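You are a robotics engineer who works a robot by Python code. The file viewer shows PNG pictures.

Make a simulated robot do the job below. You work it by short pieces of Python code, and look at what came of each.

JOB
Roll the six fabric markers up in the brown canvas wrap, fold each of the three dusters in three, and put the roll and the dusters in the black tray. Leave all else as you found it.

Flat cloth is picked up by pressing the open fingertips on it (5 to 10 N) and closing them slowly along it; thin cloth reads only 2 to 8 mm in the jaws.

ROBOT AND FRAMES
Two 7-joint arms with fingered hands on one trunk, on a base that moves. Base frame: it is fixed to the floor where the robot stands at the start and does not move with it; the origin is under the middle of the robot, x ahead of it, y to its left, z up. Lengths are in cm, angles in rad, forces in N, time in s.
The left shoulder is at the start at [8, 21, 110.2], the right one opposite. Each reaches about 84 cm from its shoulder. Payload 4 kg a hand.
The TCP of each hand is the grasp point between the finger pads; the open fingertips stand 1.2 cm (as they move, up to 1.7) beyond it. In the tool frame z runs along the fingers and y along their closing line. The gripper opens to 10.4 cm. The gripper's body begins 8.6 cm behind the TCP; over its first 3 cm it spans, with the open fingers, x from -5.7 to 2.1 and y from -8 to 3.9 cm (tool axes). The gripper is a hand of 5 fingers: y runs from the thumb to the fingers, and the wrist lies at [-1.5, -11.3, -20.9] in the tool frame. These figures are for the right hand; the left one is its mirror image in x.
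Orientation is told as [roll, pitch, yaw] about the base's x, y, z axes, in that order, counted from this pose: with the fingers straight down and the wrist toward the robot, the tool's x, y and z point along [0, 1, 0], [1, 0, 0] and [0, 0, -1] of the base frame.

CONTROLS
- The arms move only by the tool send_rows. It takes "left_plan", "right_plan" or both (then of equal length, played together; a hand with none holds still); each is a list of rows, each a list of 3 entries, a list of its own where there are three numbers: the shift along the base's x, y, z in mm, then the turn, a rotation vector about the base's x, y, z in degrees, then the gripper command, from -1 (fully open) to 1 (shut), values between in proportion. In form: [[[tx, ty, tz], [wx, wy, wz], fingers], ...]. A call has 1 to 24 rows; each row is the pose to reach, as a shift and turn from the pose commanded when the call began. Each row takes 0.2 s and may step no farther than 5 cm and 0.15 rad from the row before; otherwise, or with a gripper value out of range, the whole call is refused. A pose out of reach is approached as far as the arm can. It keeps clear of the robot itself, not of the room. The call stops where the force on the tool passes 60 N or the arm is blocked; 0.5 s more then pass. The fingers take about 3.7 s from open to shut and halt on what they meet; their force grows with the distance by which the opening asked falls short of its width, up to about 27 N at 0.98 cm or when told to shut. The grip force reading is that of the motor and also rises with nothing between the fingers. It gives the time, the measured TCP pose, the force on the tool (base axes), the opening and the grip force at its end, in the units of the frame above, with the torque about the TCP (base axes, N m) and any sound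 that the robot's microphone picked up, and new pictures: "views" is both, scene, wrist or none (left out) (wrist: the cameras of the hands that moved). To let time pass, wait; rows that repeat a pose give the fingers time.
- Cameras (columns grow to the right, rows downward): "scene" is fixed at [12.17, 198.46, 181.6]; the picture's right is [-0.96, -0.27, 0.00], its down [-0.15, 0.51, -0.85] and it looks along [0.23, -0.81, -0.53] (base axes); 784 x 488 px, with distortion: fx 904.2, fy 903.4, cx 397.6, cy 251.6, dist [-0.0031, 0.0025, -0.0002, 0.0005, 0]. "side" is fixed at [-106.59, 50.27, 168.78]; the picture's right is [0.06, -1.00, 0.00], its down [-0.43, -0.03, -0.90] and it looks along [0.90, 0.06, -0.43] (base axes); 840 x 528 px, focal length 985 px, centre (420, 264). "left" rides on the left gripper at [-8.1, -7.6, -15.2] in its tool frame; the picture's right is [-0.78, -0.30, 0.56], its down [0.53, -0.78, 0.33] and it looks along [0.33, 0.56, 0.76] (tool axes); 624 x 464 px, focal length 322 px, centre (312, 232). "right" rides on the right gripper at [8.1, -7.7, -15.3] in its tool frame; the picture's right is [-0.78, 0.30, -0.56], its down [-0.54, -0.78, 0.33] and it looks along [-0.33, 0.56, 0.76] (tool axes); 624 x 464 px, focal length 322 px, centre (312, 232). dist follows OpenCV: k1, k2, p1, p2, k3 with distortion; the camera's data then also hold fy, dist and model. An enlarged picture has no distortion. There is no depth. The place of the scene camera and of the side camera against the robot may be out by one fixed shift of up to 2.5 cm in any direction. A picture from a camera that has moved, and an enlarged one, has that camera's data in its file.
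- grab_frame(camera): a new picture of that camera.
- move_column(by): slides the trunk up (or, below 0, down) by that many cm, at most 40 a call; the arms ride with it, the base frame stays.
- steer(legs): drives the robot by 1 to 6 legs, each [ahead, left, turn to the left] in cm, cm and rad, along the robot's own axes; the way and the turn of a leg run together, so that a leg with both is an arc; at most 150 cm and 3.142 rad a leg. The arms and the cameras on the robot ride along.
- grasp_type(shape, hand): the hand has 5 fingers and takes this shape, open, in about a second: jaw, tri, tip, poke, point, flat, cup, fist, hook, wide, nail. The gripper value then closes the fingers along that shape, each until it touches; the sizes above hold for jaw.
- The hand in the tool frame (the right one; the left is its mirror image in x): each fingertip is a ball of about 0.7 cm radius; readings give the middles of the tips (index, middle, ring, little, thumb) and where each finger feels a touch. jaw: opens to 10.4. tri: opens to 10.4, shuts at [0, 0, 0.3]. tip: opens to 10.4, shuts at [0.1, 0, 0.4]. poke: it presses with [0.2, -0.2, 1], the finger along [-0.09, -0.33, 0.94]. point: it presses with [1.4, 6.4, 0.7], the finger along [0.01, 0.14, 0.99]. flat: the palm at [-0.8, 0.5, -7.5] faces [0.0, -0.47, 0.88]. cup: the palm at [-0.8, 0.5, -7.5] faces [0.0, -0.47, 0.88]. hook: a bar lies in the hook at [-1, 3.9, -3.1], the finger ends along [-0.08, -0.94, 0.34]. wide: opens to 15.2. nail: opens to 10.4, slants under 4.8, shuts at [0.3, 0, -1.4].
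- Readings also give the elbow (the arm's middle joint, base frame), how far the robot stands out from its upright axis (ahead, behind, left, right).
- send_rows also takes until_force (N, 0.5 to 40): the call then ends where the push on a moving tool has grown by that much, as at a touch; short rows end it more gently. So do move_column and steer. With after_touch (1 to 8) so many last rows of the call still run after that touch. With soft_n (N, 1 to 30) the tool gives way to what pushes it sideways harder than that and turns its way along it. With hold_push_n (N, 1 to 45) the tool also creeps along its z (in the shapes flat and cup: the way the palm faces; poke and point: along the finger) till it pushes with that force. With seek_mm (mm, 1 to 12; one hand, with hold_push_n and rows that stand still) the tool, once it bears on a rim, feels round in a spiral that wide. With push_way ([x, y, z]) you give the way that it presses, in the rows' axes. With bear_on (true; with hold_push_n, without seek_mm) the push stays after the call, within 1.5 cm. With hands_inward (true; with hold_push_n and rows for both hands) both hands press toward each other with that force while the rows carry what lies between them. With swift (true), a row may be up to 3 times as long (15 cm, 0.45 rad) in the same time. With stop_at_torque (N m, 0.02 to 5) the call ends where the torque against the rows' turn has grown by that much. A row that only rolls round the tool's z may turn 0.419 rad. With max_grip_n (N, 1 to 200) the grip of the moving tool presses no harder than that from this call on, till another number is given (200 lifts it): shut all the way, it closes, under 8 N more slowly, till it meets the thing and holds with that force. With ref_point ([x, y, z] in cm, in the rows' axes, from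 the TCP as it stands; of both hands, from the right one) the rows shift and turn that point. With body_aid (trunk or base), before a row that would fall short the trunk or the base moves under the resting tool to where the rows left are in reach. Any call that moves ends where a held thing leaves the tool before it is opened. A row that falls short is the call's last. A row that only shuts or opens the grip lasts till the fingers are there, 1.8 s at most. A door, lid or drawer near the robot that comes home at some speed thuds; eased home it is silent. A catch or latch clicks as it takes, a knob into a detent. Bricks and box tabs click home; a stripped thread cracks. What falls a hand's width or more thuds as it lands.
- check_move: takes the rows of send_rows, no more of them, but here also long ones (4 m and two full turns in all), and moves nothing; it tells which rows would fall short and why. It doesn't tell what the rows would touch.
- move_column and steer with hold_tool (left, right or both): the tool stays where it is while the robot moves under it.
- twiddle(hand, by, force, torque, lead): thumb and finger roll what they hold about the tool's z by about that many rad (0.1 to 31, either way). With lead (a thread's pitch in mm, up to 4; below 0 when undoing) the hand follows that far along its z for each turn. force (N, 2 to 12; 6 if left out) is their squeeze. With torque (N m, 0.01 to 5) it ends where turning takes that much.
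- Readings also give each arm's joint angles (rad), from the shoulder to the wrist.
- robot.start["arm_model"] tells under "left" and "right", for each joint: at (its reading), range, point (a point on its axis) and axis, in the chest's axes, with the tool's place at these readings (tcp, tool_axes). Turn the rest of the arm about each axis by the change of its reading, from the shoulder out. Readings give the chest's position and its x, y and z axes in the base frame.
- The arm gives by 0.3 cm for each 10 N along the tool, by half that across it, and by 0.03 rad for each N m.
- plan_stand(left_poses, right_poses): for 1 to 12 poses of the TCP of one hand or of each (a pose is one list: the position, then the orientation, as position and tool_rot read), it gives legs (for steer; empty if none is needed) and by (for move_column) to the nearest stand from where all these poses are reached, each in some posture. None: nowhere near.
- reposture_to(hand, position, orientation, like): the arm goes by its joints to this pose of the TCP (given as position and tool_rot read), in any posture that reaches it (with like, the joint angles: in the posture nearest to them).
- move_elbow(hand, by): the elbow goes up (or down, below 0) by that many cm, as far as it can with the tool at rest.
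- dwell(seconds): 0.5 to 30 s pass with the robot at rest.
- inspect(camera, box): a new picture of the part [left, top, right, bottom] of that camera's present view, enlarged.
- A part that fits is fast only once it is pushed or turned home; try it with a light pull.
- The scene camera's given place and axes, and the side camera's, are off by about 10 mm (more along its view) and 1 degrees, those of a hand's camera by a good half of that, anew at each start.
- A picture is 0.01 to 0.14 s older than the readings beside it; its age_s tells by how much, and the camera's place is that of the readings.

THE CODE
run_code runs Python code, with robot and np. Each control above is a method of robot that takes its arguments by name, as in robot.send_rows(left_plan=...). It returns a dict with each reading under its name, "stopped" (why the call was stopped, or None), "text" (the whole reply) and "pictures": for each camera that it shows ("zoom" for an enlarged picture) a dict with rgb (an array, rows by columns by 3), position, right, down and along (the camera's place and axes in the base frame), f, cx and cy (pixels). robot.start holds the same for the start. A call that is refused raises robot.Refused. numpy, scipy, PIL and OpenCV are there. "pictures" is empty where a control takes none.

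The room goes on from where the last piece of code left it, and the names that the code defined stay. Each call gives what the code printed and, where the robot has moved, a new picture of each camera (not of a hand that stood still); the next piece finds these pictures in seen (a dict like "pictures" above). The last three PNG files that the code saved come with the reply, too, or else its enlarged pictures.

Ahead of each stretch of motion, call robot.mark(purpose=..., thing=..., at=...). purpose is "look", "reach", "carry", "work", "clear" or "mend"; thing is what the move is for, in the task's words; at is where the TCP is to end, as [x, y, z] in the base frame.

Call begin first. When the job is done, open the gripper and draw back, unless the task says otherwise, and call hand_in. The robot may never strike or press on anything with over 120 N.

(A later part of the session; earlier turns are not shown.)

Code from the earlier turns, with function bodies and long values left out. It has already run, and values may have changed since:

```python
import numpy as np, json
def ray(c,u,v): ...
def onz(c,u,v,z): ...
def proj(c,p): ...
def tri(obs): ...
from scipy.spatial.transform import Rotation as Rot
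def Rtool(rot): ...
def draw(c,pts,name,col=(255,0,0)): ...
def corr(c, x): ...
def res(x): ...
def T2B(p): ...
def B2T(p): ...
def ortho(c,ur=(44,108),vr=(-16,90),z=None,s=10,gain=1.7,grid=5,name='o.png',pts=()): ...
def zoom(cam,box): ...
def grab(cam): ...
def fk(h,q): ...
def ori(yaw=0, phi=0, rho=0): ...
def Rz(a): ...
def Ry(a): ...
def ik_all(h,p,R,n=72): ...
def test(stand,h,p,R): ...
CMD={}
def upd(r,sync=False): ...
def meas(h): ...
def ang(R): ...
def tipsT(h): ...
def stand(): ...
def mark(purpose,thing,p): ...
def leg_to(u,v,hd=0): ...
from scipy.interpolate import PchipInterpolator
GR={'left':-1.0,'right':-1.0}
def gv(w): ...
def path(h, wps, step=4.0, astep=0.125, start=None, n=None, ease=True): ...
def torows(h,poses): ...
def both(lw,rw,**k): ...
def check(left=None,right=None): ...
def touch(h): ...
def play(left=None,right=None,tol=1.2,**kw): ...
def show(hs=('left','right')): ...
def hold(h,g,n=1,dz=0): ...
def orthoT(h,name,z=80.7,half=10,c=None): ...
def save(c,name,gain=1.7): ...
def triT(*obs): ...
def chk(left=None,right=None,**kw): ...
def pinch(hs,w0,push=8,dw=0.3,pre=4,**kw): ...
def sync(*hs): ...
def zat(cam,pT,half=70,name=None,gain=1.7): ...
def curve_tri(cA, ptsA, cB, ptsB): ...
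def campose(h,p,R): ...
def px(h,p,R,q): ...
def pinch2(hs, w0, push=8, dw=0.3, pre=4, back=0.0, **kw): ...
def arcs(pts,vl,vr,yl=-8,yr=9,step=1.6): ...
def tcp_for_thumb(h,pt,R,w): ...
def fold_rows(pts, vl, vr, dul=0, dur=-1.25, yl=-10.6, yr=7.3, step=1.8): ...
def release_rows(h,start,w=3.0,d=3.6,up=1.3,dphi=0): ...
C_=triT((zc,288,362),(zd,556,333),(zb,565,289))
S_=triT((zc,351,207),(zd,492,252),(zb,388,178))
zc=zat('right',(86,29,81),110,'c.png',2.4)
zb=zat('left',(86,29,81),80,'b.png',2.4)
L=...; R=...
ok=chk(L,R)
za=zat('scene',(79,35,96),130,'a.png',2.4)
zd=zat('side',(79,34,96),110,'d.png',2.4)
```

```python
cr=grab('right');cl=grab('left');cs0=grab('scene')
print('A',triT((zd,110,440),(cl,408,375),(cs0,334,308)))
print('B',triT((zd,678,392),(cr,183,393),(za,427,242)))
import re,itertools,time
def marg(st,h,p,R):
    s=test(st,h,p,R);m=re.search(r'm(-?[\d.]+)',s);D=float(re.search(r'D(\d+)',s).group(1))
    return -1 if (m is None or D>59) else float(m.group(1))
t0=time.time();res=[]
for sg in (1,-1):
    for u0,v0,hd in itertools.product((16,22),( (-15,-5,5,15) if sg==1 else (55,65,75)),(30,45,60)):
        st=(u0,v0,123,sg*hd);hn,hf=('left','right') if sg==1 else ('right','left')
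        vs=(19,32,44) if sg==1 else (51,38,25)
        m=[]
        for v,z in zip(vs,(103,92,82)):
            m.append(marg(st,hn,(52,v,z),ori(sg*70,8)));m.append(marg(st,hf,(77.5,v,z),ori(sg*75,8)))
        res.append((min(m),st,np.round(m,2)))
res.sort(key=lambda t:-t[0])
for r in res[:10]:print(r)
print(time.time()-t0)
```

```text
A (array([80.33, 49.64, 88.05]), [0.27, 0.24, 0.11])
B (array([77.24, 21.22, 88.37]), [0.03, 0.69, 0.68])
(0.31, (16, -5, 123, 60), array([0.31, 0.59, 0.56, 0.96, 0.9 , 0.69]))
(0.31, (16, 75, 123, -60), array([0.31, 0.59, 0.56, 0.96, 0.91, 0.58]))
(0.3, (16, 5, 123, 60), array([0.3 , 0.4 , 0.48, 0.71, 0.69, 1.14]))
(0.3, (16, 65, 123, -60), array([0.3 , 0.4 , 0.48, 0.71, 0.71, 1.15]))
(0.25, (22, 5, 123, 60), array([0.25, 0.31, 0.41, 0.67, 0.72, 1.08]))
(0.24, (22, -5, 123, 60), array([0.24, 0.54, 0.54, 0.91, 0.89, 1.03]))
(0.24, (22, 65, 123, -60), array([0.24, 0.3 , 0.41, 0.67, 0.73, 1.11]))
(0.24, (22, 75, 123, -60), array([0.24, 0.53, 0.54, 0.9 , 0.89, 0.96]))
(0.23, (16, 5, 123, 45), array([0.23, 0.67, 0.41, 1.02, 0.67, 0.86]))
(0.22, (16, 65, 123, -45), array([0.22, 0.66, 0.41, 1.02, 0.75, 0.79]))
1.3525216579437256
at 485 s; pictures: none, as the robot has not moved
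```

```python
def remap(st,p,R):
    s0=stand();dR=Rz(np.radians(s0[3]-st[3]))
    q=dR@(np.array(p,float)-[st[0],st[1],st[2]])+[s0[0],s0[1],s0[2]]
    return q,dR@R
def chk_txt(L,R):
    N=len(L);idx=np.unique(np.linspace(0,N-1,min(N,24)).round().astype(int))
    r=robot.check_move(left_plan=torows('left',[L[i] for i in idx]),right_plan=torows('right',[R[i] for i in idx]))
    return ' '.join(l for l in r['text'].split('\n') if 'fingertips at' not in l)
def lay_way(sg,yn,yf,v0,v1,un=52.3,uf=77.5,ph=(20,12,2)):
    zs=(104,92,82.2);vs=(v0,(v0+v1)/2+(v1-v0)*0.04,v1)
    N=[((un,v,z),ori(sg*yn,f)) for v,z,f in zip(vs,zs,ph)];F=[((uf,v,z),ori(sg*yf,f)) for v,z,f in zip(vs,zs,ph)]
    return (N,F) if sg==1 else (F,N)
sync()
for sg,st in [(-1,(16,75,123,-60)),(-1,(20,75,123,-50)),(-1,(20,68,123,-45)),(-1,(14,68,123,-45)),(1,(16,-5,123,60)),(1,(20,-5,123,50)),(1,(20,3,123,45)),(1,(14,3,123,45))]:
    lw,rw=lay_way(sg,62,72,*((54,30.5) if sg==-1 else (18.5,42)))
    L,R=both([(*remap(st,p,Q),None) for p,Q in lw],[(*remap(st,p,Q),None) for p,Q in rw],step=3)
    print(sg,st,len(L),chk_txt(L,R)[:330])
```

```text
-1 (16, 75, 123, -60) 26 every row is in reach
-1 (20, 75, 123, -50) 23 every row is in reach
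-1 (20, 68, 123, -45) 25 every row is in reach
-1 (14, 68, 123, -45) 25 every row is in reach
1 (16, -5, 123, 60) 25 left hand would fall short: row 13, 14 (row 13: the arm would meet the other arm; short by 1.4 cm and 0.017 rad; another posture of the arm reaches the last pose; with body_aid the robot looks for a place from which the rows are in reach)
1 (20, -5, 123, 50) 22 every row is in reach
1 (20, 3, 123, 45) 23 left hand would fall short: row 12, 13, 14 (row 12: the arm would meet the other arm; short by 2.2 cm and 0.07 rad; another posture of the arm reaches the last pose; with body_aid the robot looks for a place from which the rows are in reach)
1 (14, 3, 123, 45) 24 left hand would fall short: row 12, 13, 14, 15 (row 12: the arm would meet the other arm; short by 1.4 cm and 0.035 rad; another posture of the arm reaches the last pose; with body_aid the robot looks for a place from which the rows are in reach)
at 485 s; pictures: scene, side
```

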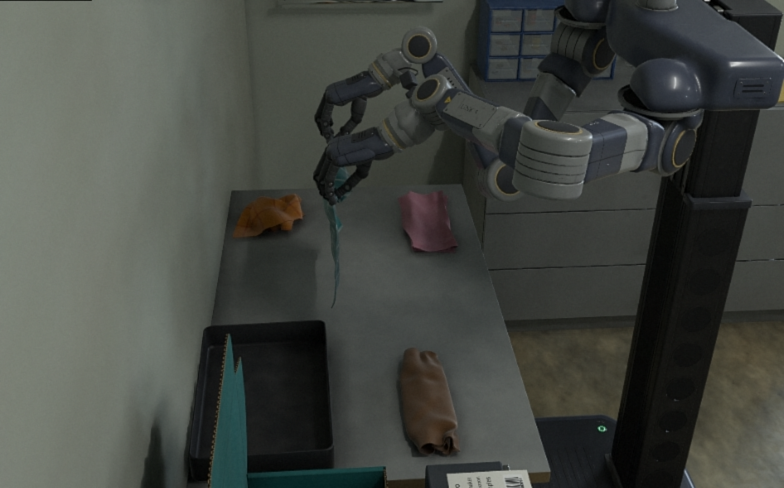

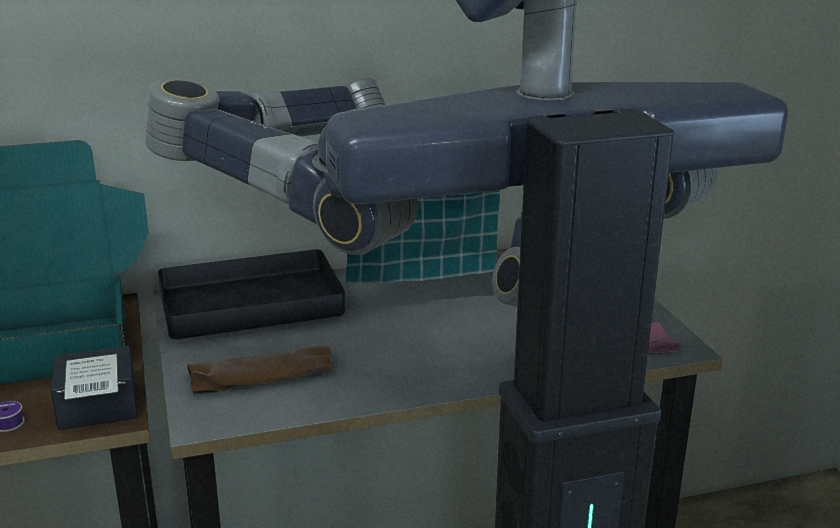

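```python
for sg,st in [(-1,(14,60,123,-40)),(-1,(12,55,123,-35)),(-1,(12,50,123,-28)),(-1,(11,45,123,-20)),(-1,(11,40,123,-10))]:
  for yn,yf in [(62,72),(50,70)]:
    lw,rw=lay_way(sg,yn,yf,54,30.5)
    L,R=both([(*remap(st,p,Q),None) for p,Q in lw],[(*remap(st,p,Q),None) for p,Q in rw],step=3)
    print(sg,st,yn,len(L),chk_txt(L,R)[:230])
```

```text
-1 (14, 60, 123, -40) 62 27 right hand would fall short: row 13, 14 (row 13: the arm would meet the other arm; short by 4.1 cm and 0.105 rad; another posture of the arm reaches the last pose; with body_aid the robot looks for a place from which the rows are 
-1 (14, 60, 123, -40) 50 26 right hand would fall short: row 13, 14 (row 13: the arm would meet the other arm; short by 1.7 cm and 0.017 rad; another posture of the arm reaches the last pose; with body_aid the robot looks for a place from which the rows are 
-1 (12, 55, 123, -35) 62 27 left hand would fall short: row 15 (row 15: the arm would meet the other arm; short by 0.7 cm and 0.0 rad; another posture of the arm reaches the last pose; with body_aid the robot looks for a place from which the rows are in reac
-1 (12, 55, 123, -35) 50 27 left hand would fall short: row 15 (row 15: the arm would meet the other arm; short by 1.3 cm and 0.0 rad; another posture of the arm reaches the last pose; with body_aid the robot looks for a place from which the rows are in reac
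-1 (12, 50, 123, -28) 62 27 left hand would fall short: row 14, 15 (row 14: the arm would meet the other arm; short by 2.1 cm and 0.017 rad; another posture of the arm reaches the last pose; with body_aid the robot looks for a place from which the rows are i
-1 (12, 50, 123, -28) 50 27 left hand would fall short: row 14 (row 14: the arm would meet the other arm; short by 1.8 cm and 0.017 rad; another posture of the arm reaches the last pose; with body_aid the robot looks for a place from which the rows are in re
-1 (11, 45, 123, -20) 62 27 left hand would fall short: row 13 (row 13: the arm would meet the other arm; short by 1.2 cm and 0.017 rad; another posture of the arm reaches the last pose; with body_aid the robot looks for a place from which the rows are in re
-1 (11, 45, 123, -20) 50 27 left hand would fall short: row 13 (row 13: the arm would meet the other arm; short by 1.2 cm and 0.017 rad; another posture of the arm reaches the last pose; with body_aid the robot looks for a place from which the rows are in re
-1 (11, 40, 123, -10) 62 27 left hand would fall short: row 13 (row 13: the arm would meet the other arm; short by 3.2 cm and 0.017 rad; another posture of the arm reaches the last pose; with body_aid the robot looks for a place from which the rows are in re
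-1 (11, 40, 123, -10) 50 26 left hand would fall short: row 13, 14 (row 13: the arm would meet the other arm; short by 1.1 cm and 0.0 rad; another posture of the arm reaches the last pose; with body_aid the robot looks for a place from which the rows are in
at 485 s; pictures: scene, side
```

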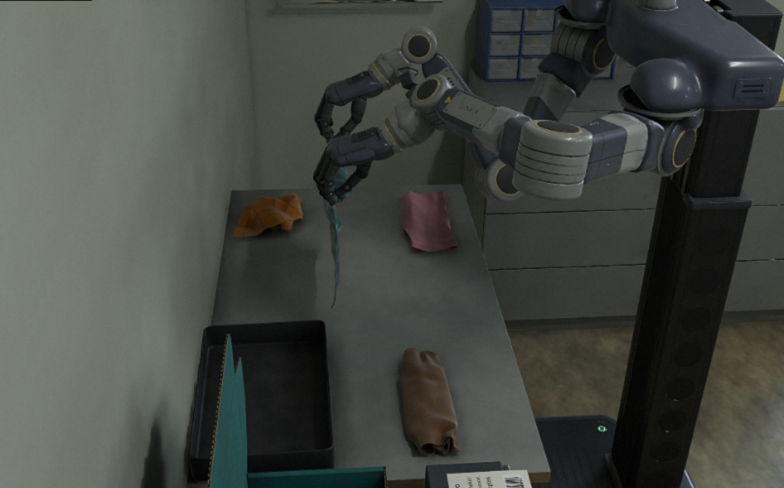

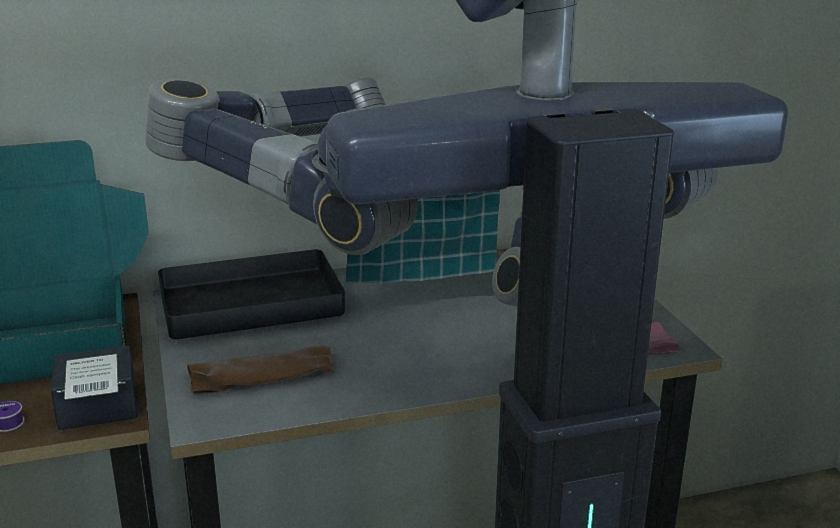

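```python
mark('carry','teal duster',(77.5,55,107))
upd(robot.steer(legs=[leg_to(14,68,-45)]),True)
show()
def lay2(pts,un,uf,yn=62,yf=72,sg=-1,dvf=0,dzf=0,step=3):
    N=[((un,v,z),ori(sg*yn,f),None) for v,z,f in pts];F=[((uf,v+dvf*k,z+dzf*(1-k)),ori(sg*yf,f),None) for (v,z,f),k in zip(pts,np.linspace(0,1,len(pts)))]
    return both(*((N,F) if sg==1 else (F,N)),step=step)
pts=[(53,107,20),(54.2,101.5,19),(49,96.5,16),(40,89,10),(34,85,6)]
L,R=lay2(pts,51.8,77.5,dvf=-2,dzf=1.3)
print(len(L),chk_txt(L,R));print([round(np.linalg.norm(a[0]-b[0]),1) for a,b in zip(L,R)])
ortho(zoom('scene',[130,170,640,488]),name='o.png')
zat('left',meas('left')[0],120,'b.png',2.4)
```

```text
t 488.2 stand [ 13.92  68.44 123.19 -44.41]
  l [ 62.08  36.52 109.03] [-48.99  15.01  -0.29] gap 0.85 grip 14.0 F [ 1.38 -0.6  -1.4 ] elb [ 63.97  77.78 126.6 ] q [ 0.69  1.69 -1.54  1.83  0.85 -1.17  1.23]
  r [ 44.47  18.67 107.72] [-39.6  14.5   0. ] gap 0.83 grip 13.8 F [-1.38 -0.88  0.1 ] elb [ 25.19  45.23 101.2 ] q [-0.58  0.81  0.6   1.86 -0.3  -1.61 -0.31]
24 every row is in reach
[np.float64(25.1), np.float64(25.2), np.float64(25.4), np.float64(25.6), np.float64(26.0), np.float64(26.4), np.float64(27.0), np.float64(27.5), np.float64(28.1), np.float64(27.8), np.float64(26.8), np.float64(26.3), np.float64(26.2), np.float64(26.2), np.float64(26.3), np.float64(26.2), np.float64(26.1), np.float64(26.0), np.float64(26.0), np.float64(25.9), np.float64(25.9), np.float64(25.8), np.float64(25.8), np.float64(25.8)]
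at 489 s; pictures: scene, right, left, side, o.png, b.png
```

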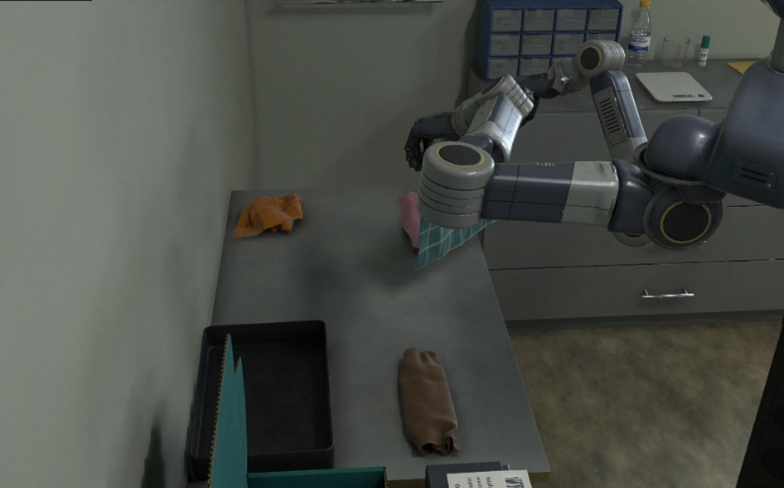

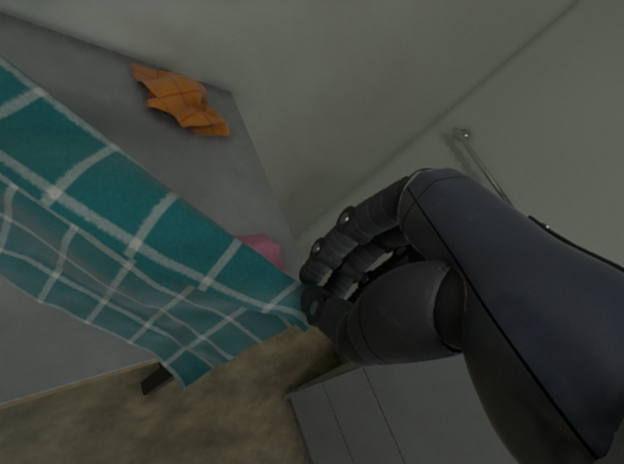

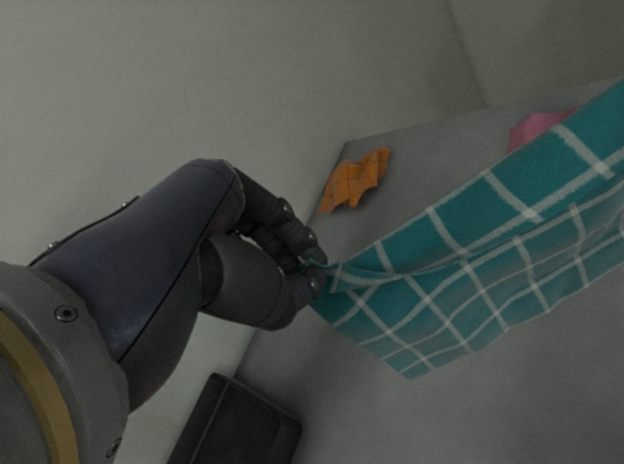

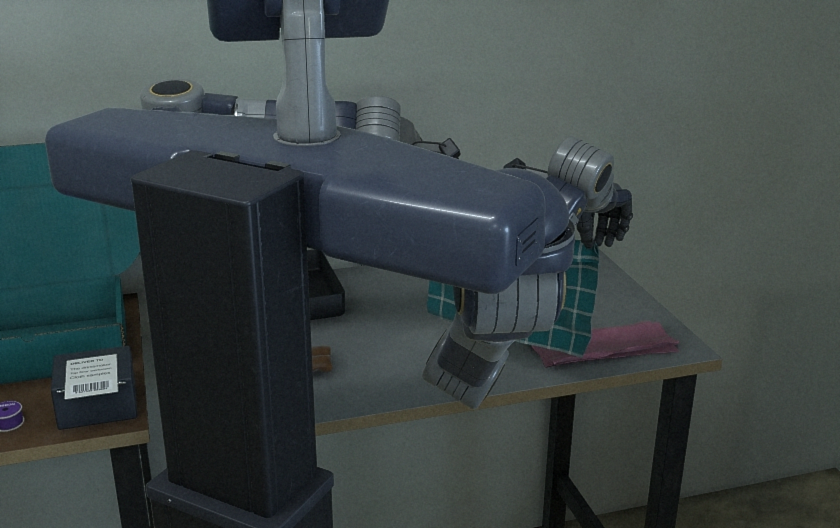

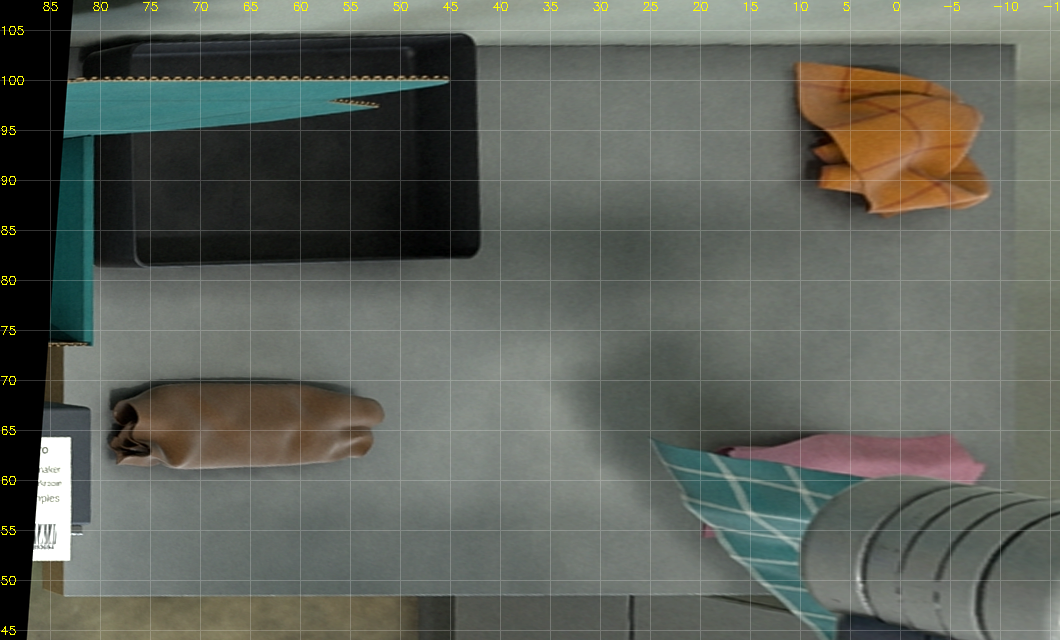

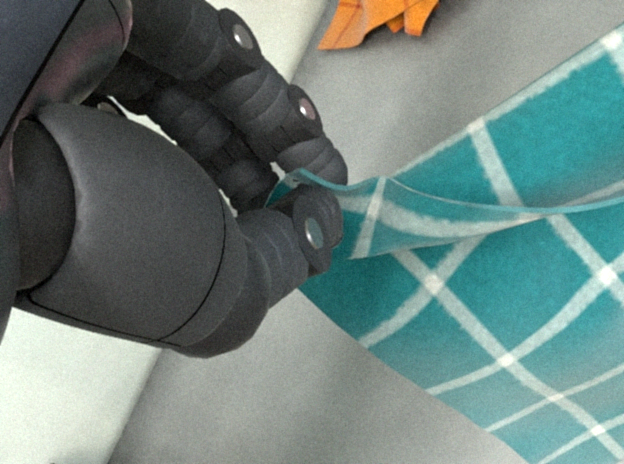

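```python
def pairstate():
    pl,Rl=CMD['left'];pr,Rr=CMD['right'];d=pl-pr;c=(pl+pr)/2
    th=np.degrees(np.arctan2(d[1],d[0]))-90
    return np.array([*c,th,np.hypot(d[0],d[1]),d[2],ang(Rl)[0],ang(Rr)[0],ang(Rl)[1],ang(Rr)[1]])
def pairpose(s):
    c=np.array(s[:3]);a=np.radians(s[3]+90);d=np.array([np.cos(a)*s[4],np.sin(a)*s[4],s[5]])/2
    return (c+d,ori(s[6],s[8])),(c-d,ori(s[7],s[9]))
def rigid(wps,step=3.0,astep=0.11,start=None):
    # wps rows: cu,cv,z,theta,spacing,dz(left-right),yawL,yawR,phiL,phiR
    S=np.array([pairstate() if start is None else start]+[list(w) for w in wps],float)
    def dist(a,b):
        A,B=pairpose(a),pairpose(b)
        return max(max(np.linalg.norm(A[i][0]-B[i][0])/step,Rot.from_matrix(A[i][1]@B[i][1].T).magnitude()/astep) for i in (0,1))
    T=np.r_[0,np.cumsum([max(dist(S[i],S[i+1]),0.3) for i in range(len(S)-1)])];f=PchipInterpolator(T,S)
    tt=np.linspace(0,T[-1],200);ss=f(tt);s=np.r_[0,np.cumsum([dist(ss[i],ss[i+1])+1e-6 for i in range(199)])]
    N=int(np.ceil(s[-1]))+1;w=np.ones(N);w[0]=w[-1]=0.5
    ts=np.clip(np.interp(np.cumsum(w)/w.sum()*s[-1],s,tt),0,T[-1]);P=[pairpose(f(t)) for t in ts]
    return [(*p[0],GR['left']) for p in P],[(*p[1],GR['right']) for p in P]
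sync();print(pairstate())
W=[(62,46,107.5,-78,25.4,1.3,-66,-56,19,19),(64.6,54,102,-90,25.6,1.3,-72,-62,19,19),(64.6,49,96.8,-90,25.6,1.0,-74,-66,16,16),(64.6,40,89,-91,25.7,0.5,-76,-70,10,10),(64.6,34,85,-92,25.7,0.2,-78,-72,6,6)]
L,R=rigid(W,step=3)
t=chk_txt(L,R);print(len(L),t)
if t.startswith('every'):
    mark('work','teal duster',L[-1][0])
    play(L,R)
show()
ortho(zoom('scene',[130,170,640,488]),name='o.png')
save(grab('left'),'b.png',2.2);save(grab('right'),'c.png',2.2)
```

```text
[ 53.27  27.59 108.38 -44.59  25.08   1.31 -48.99 -39.6   15.01  14.5 ]
23 every row is in reach
t 495.4 stand [ 13.92  68.44 123.2  -44.41]
  l [77.39 33.5  85.02] [-77.87   6.07  -0.11] gap 0.85 grip 13.9 F [-0.07 -0.19 -0.9 ] elb [ 61.56  72.59 112.3 ] q [ 0.5   1.2  -1.55  0.69  1.74 -0.63 -0.63]
  r [51.73 34.4  84.88] [-71.8    5.79   0.  ] gap 0.83 grip 13.9 F [-0.78  0.49  1.5 ] elb [17.46 52.38 96.3 ] q [-1.04  0.52  0.45  1.32 -0.88 -1.41  1.05]
at 496 s; pictures: scene, right, left, side, o.png, b.png, c.png
```

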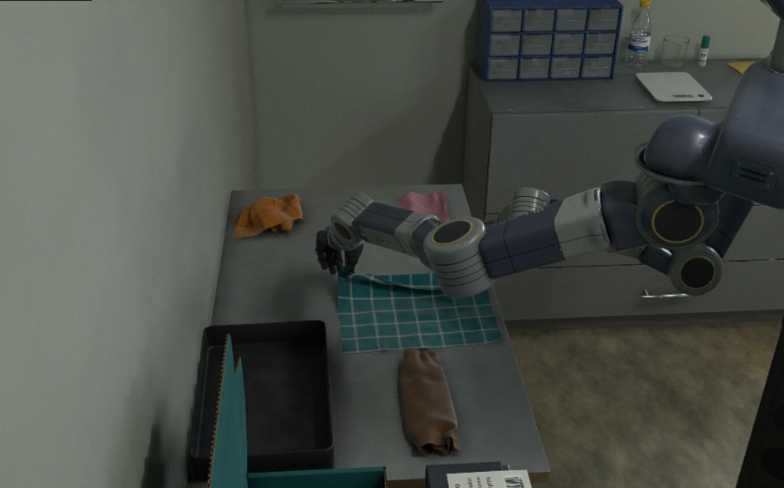

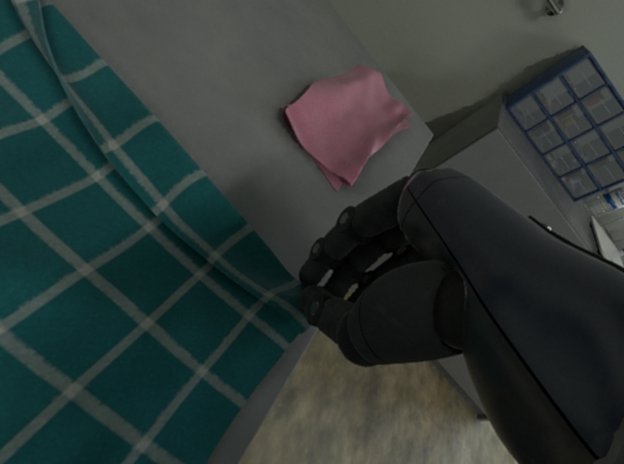

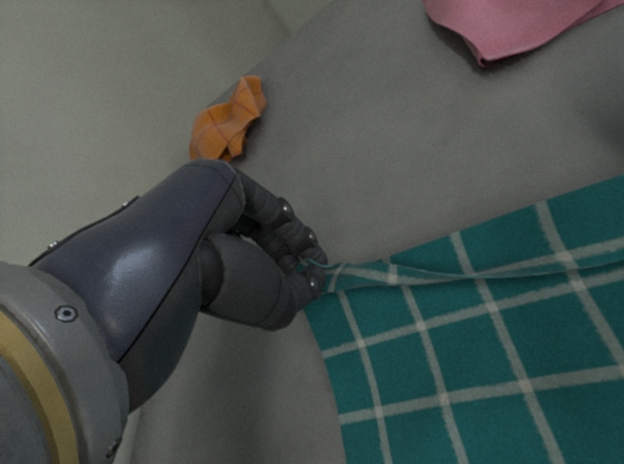

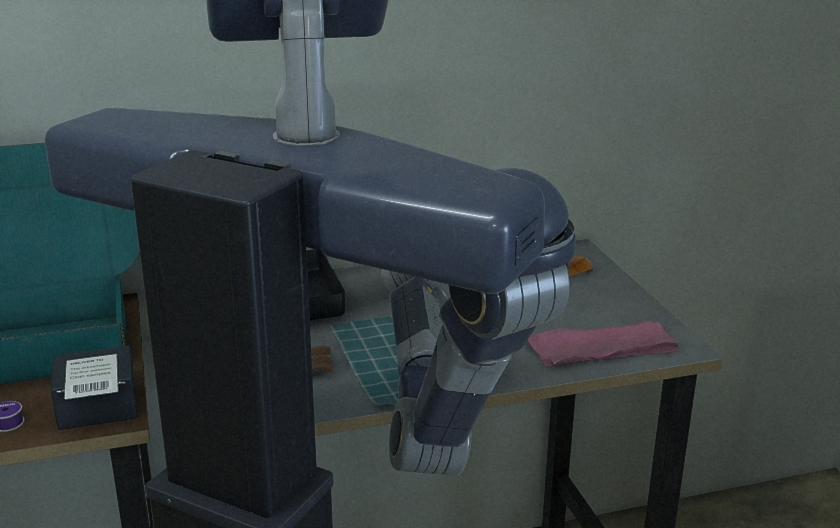

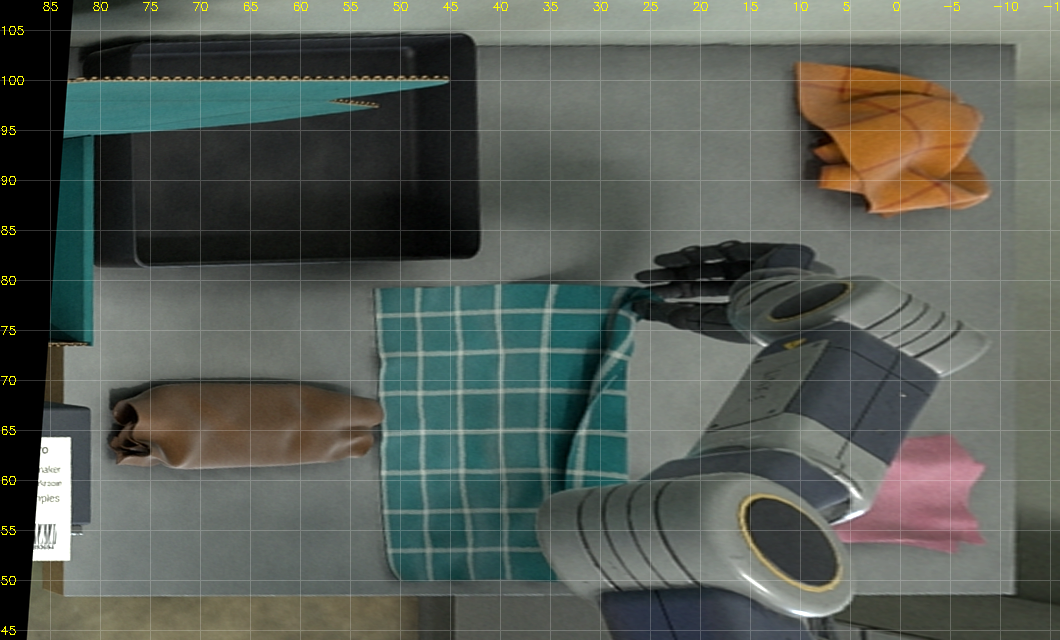

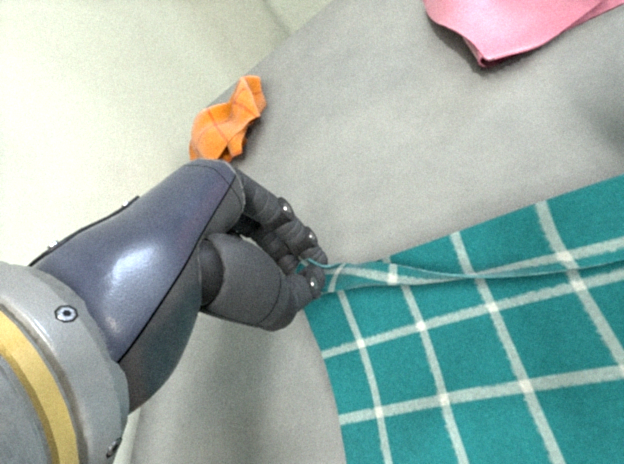

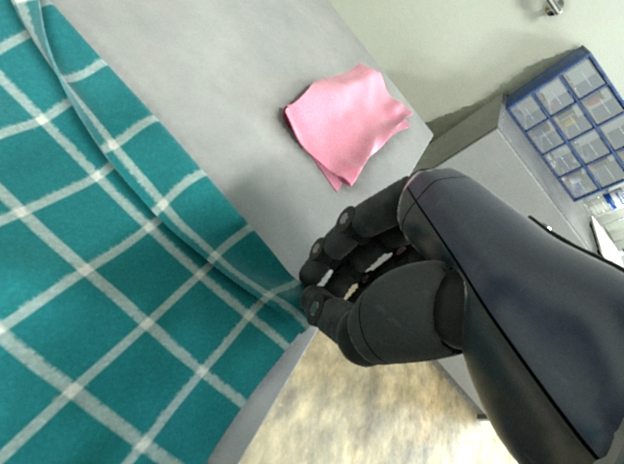

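```python
sync()
L,R=both([((77.4,30,83.0),ori(-80,3),None),((77.3,27.4,82.1),ori(-82,1),None)],[((51.9,31.8,83.2),ori(-76,3),None),((52,30.2,82.5),ori(-80,0),None)],step=1.8)
p,Rr,g=R[-1]
R2=[(p,Rr,gv(1.5)),(p+[0,0,0.3],Rr,gv(3)),(p+[0,0.3,1.2],Rr,gv(3.5)),(p+[0,1,2.4],Rr,gv(3.5))]
t=chk_txt(L+[L[-1]]*4,R+R2);print(t)
if t.startswith('every'):
    play(L,R);play(None,R2)
show()
ortho(zoom('scene',[130,170,640,488]),name='o.png')
save(grab('left'),'b.png',2.2);zat('right',(54,31,80.5),170,'c.png',2.4)
```

```text
left hand would fall short: row 4, 5, 6, 7, 8, 9 (row 4: joint 4 at its end (1 is at the shoulder); short by 0.6 cm and 0.017 rad; the last pose is in reach with the trunk moved by -5.0 cm; with body_aid the robot looks for a place from which the rows are in reach)
t 495.4 stand [ 13.92  68.44 123.2  -44.41]
  l [77.39 33.5  85.02] [-77.87   6.07  -0.11] gap 0.85 grip 13.9 F [-0.07 -0.19 -0.9 ] elb [ 61.56  72.59 112.3 ] q [ 0.5   1.2  -1.55  0.69  1.74 -0.63 -0.63]
  r [51.73 34.4  84.88] [-71.8    5.79   0.  ] gap 0.83 grip 13.9 F [-0.78  0.49  1.5 ] elb [17.46 52.38 96.3 ] q [-1.04  0.52  0.45  1.32 -0.88 -1.41  1.05]
at 500 s; pictures: scene, side, o.png, b.png, c.png
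```

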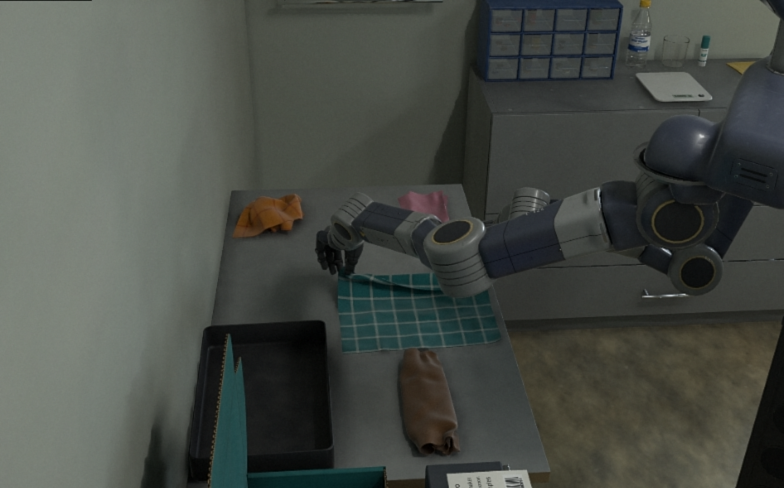

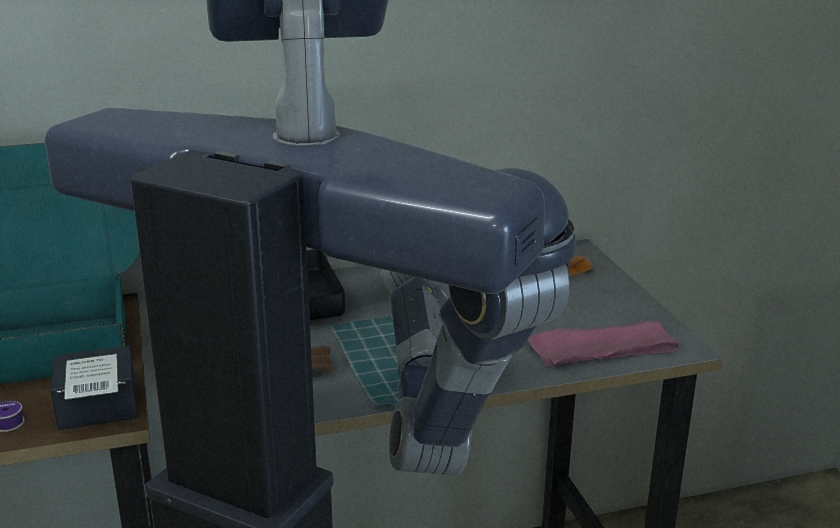

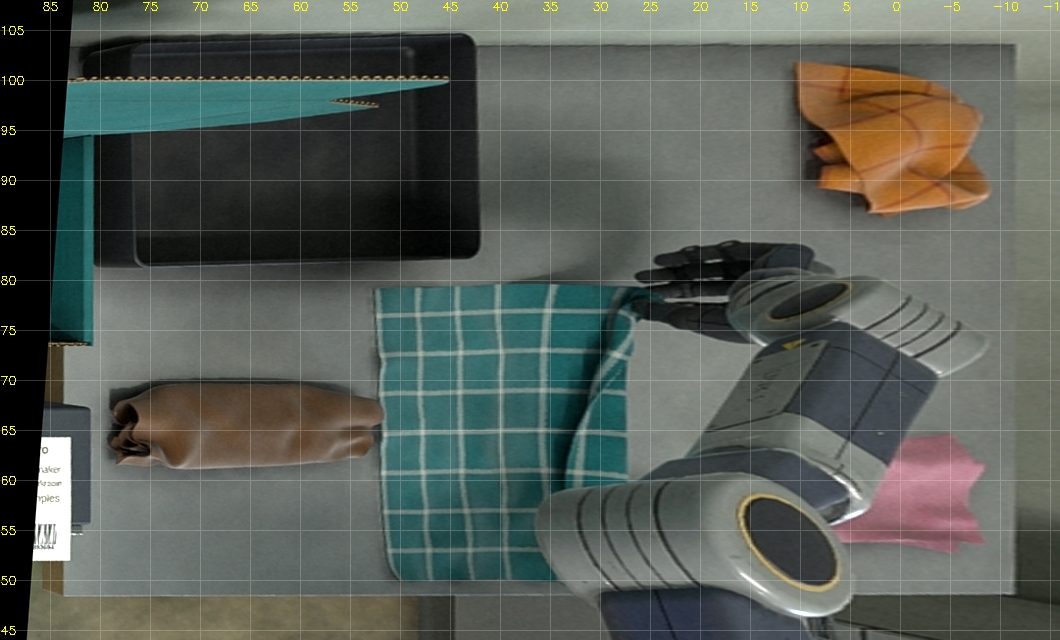

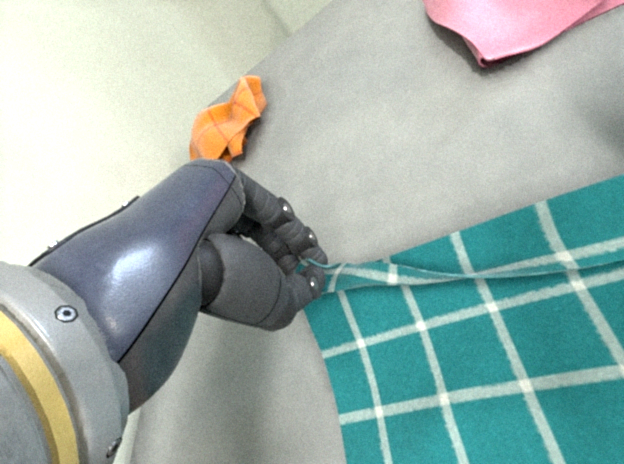

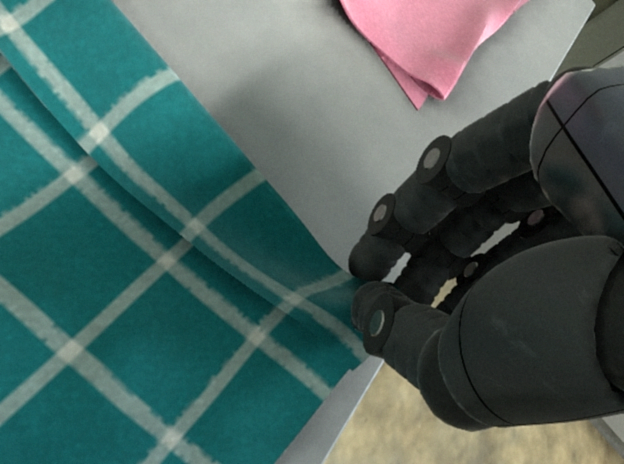

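```python
for yl,ph in [(-72,8),(-66,10),(-60,12)]:
    L,R=both([((77.4,30,83.0),ori((yl-78)/2,(ph+6)/2),None),((77.3,27.6,82.1),ori(yl,ph),None)],[((51.9,31.8,83.2),ori(-76,3),None),((52,30.2,82.5),ori(-80,0),None)],step=1.8)
    p,Rr,g=R[-1]
    R2=[(p,Rr,gv(1.5)),(p+[0,0,0.3],Rr,gv(3)),(p+[0,0.3,1.2],Rr,gv(3.5)),(p+[0,1,2.4],Rr,gv(3.5))]
    t=chk_txt(L+[L[-1]]*4,R+R2);print(yl,ph,t[:150])
    if t.startswith('every'):
        play(L,R);play(None,R2);break
show()
ortho(zoom('scene',[130,170,640,488]),name='o.png')
save(grab('left'),'b.png',2.2);zat('right',(54,31,80.5),170,'c.png',2.4)
```

```text
-72 8 every row is in reach
t 506.7 stand [ 13.92  68.44 123.2  -44.41]
  l [77.37 27.62 82.2 ] [-72.48   7.79   0.23] gap 0.85 grip 14.0 F [ 0.83  1.72 -1.5 ] elb [ 58.57  65.48 111.  ] q [ 0.22  1.16 -1.44  0.36  1.78 -0.53 -0.67]
  r [52.04 31.22 84.93] [-80.16   0.52  -0.17] gap 3.38 grip 0.0 F [ 0.17 -0.7  -1.5 ] elb [20.83 51.7  98.  ] q [-0.94  0.64  0.5   1.2  -0.87 -1.46  1.07]
at 507 s; pictures: scene, right, left, side, o.png, b.png, c.png
```

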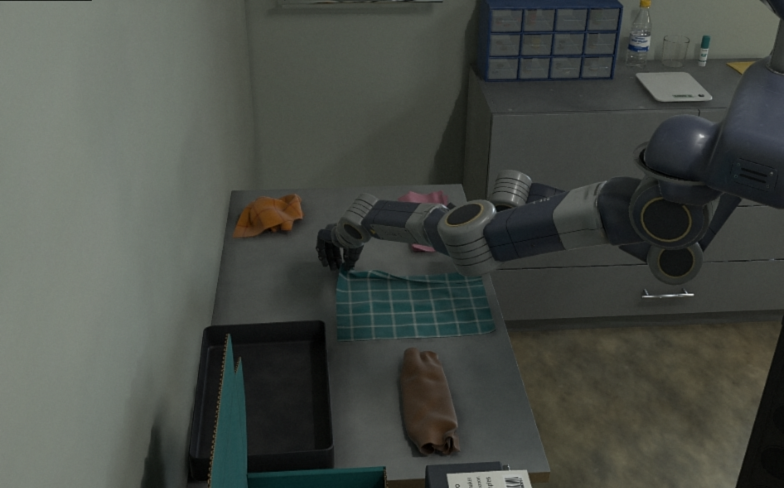

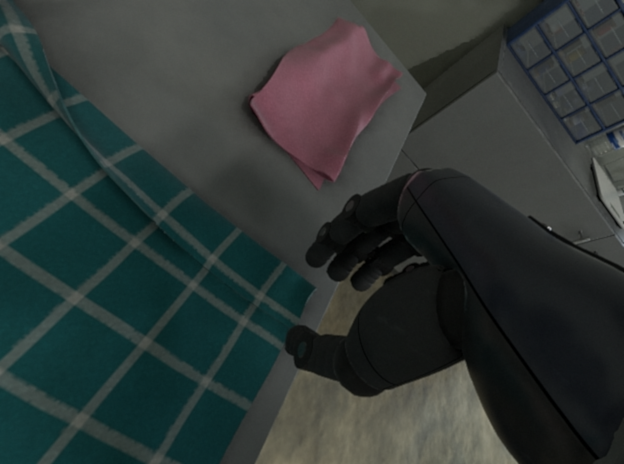

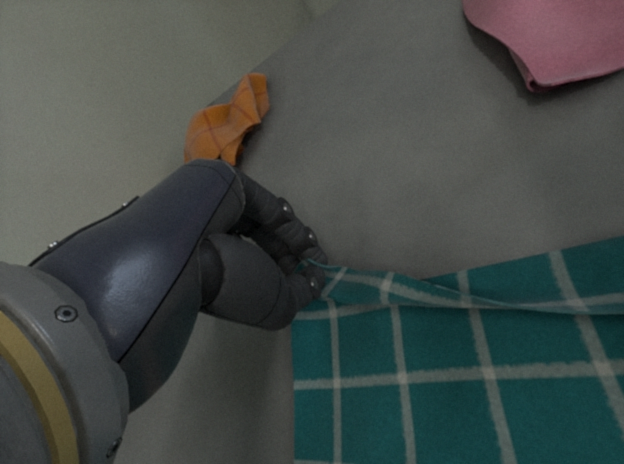

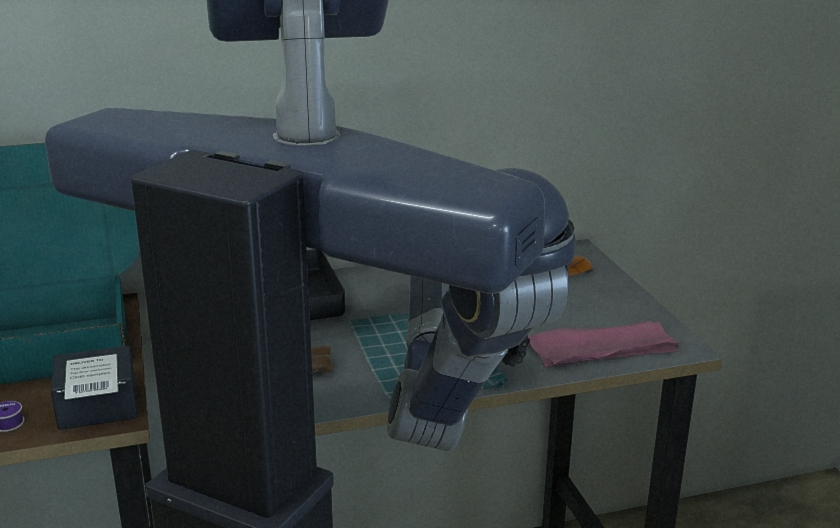

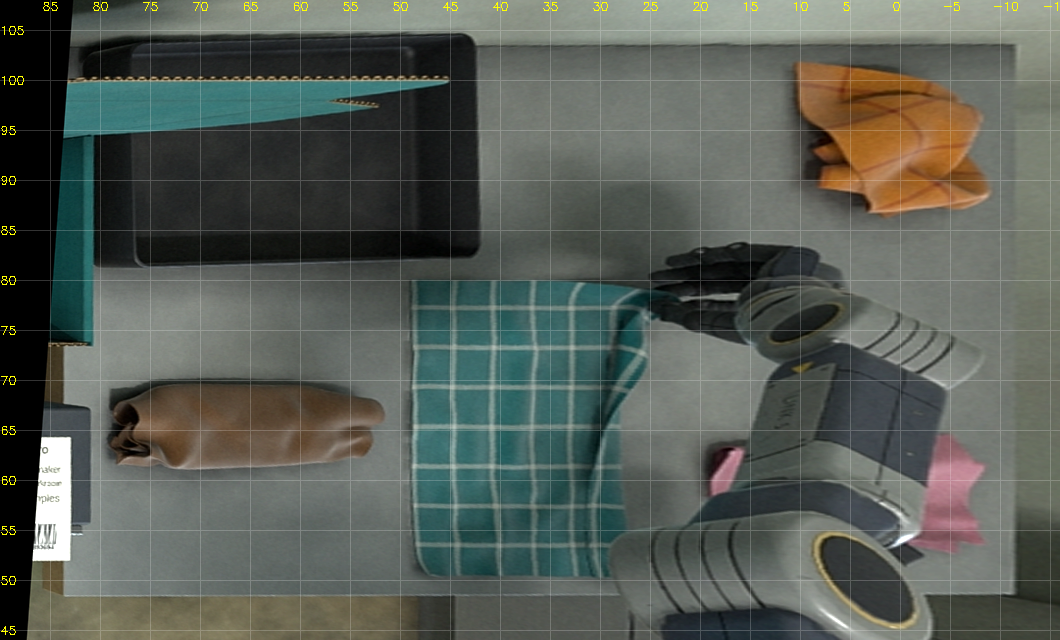

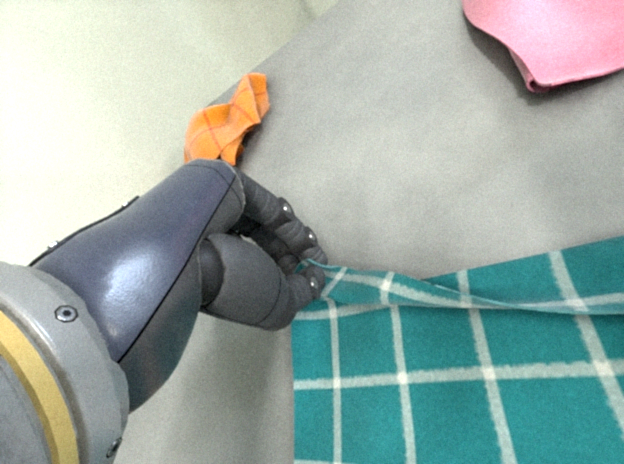

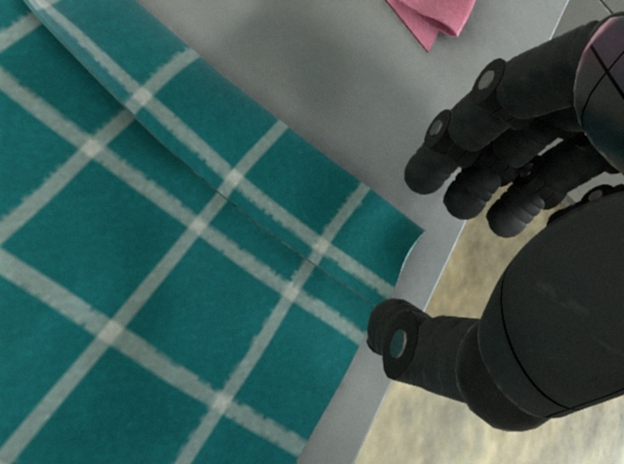

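```python
zc=zat('right',(58,30,80.5),190,'c.png',2.6)
zb=zat('left',(66,30,80.5),200,'b.png',2.4)
za=zat('scene',(64,32,80.5),90,'a.png',2.4)
```

```text
at 507 s; pictures: c.png, b.png, a.png
```

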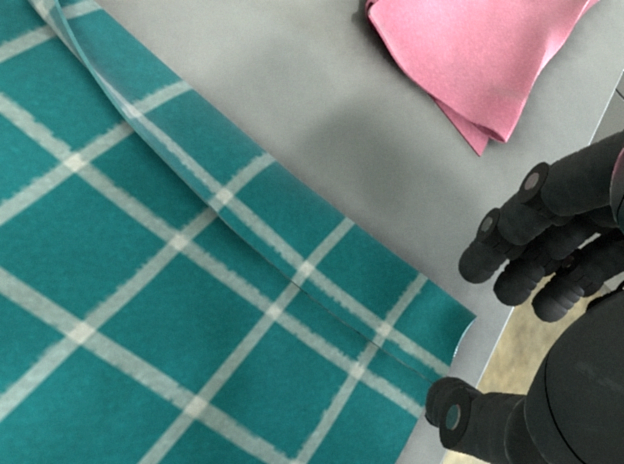

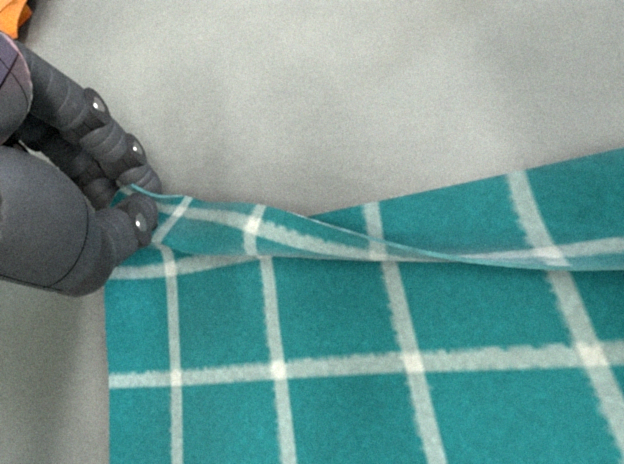

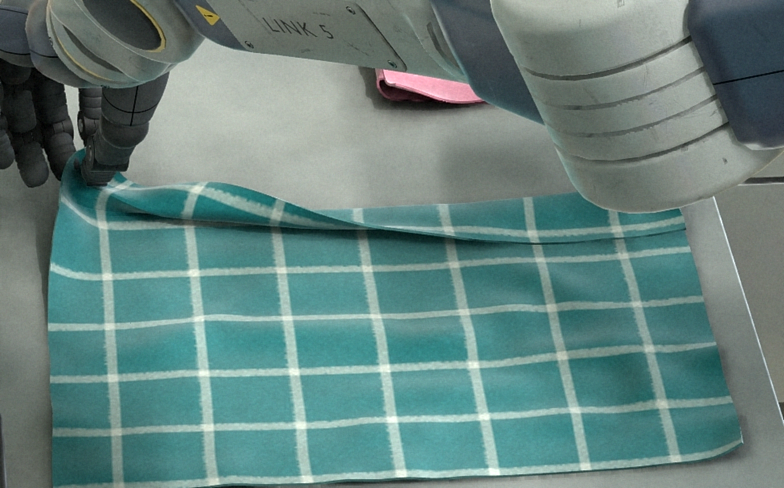

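```python
print('u65 edge',triT((zb,553,269),(zc,127,120),(za,362,229)))
print('u65 fold',triT((zb,517,172),(zc,190,85),(za,357,210)))
print('u61 edge',triT((zc,215,210),(za,452,239)))
print('u57 edge',triT((zc,295,283),(za,538,243)))
print('u53 edge',triT((zc,374,342),(za,621,240)))
print('u61 fold',triT((zc,270,155),(za,444,204)))
print('u69 edge',triT((zb,378,241),(za,279,200)))
print('u73 edge',triT((zb,260,205),(za,200,184)))
print('body cross',triT((zb,590,352),(zc,73,160),(za,369,268)))
```

```text
u65 edge (array([65.28, 31.18, 80.71]), [0.1, 0.26, 0.19])
u65 fold (array([65.23, 28.03, 79.77]), [0.04, 0.14, 0.12])
u61 edge (array([61.16, 31.65, 80.41]), [0.13, 0.13])
u57 edge (array([57.28, 31.84, 80.19]), [0.04, 0.04])
u53 edge (array([53.43, 31.63, 80.05]), [0.01, 0.01])
u61 fold (array([61.25, 28.44, 80.25]), [0.06, 0.06])
u69 edge (array([69.12, 30.03, 81.88]), [0.02, 0.02])
u73 edge (array([72.68, 27.86, 81.54]), [0.03, 0.03])
body cross (array([65.24, 33.14, 79.98]), [0.07, 0.11, 0.05])
at 507 s; pictures: none, as the robot has not moved
```

```python
sync()
mark('work','teal duster',(51,24.2,82.2))
g0=GR['left']
L1=path('left',[((77.3,27.0,84.8),ori(-68,13),None),((77.5,24.8,82.5),ori(-66,19),None)],step=1.4)
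R1=path('right',[((47,29,91),ori(-62,5),None),((33,23,96),ori(-40,8),gv(4.8))],step=3.5)
n=max(len(L1),len(R1))
L1=path('left',[((77.3,27.0,84.8),ori(-68,13),None),((77.5,24.8,82.5),ori(-66,19),None)],step=1.4,n=n)
p,Rr,g=L1[-1]
L2=[(p,Rr,gv(1.6)),(p,Rr,gv(3.5))]
L3=path('left',[((73,24.4,82.25),ori(-74,18),None),((66,24.2,82.2),ori(-86,18),None),((50.5,24.0,82.2),ori(-92,18),None),((48,24,86),ori(-85,16),None)],step=1.6,start=L2[-1])
LL=L1+L2+L3;RR=R1+[R1[-1]]*(len(LL)-len(R1))
t=chk_txt(LL,RR);print(len(L1),len(L3),t)
if t.startswith('every'):
    play(L1,R1);play(L2)
show()
ortho(zoom('scene',[130,170,640,488]),name='o.png')
zb=zat('left',(72,28,80.5),200,'b.png',2.4)
za=zat('scene',(64,32,80.5),90,'a.png',2.4)
```

```text
9 21 every row is in reach
  > ['left_mean force: [1.63, 1.14, 0.32]', 'right_mean force: [1.6, 0.9, 0.28]']
t 510.5 stand [ 13.92  68.44 123.24 -44.41]
  l [77.45 24.75 82.46] [-65.78  18.79  -0.  ] gap 3.33 grip 0.0 F [1.97 0.46 0.3 ] elb [ 57.99  66.22 109.3 ] q [ 0.24  1.1  -1.45  0.44  1.76 -0.25 -0.57]
  r [32.96 22.97 95.99] [-40.11   7.68   0.29] gap 4.67 grip 0.1 F [1.81 0.3  0.3 ] elb [ 9.68 48.5  93.6 ] q [-0.61  0.21  0.71  2.16  0.02 -1.55 -0.2 ]
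at 511 s; pictures: scene, right, left, side, o.png, b.png, a.png
```

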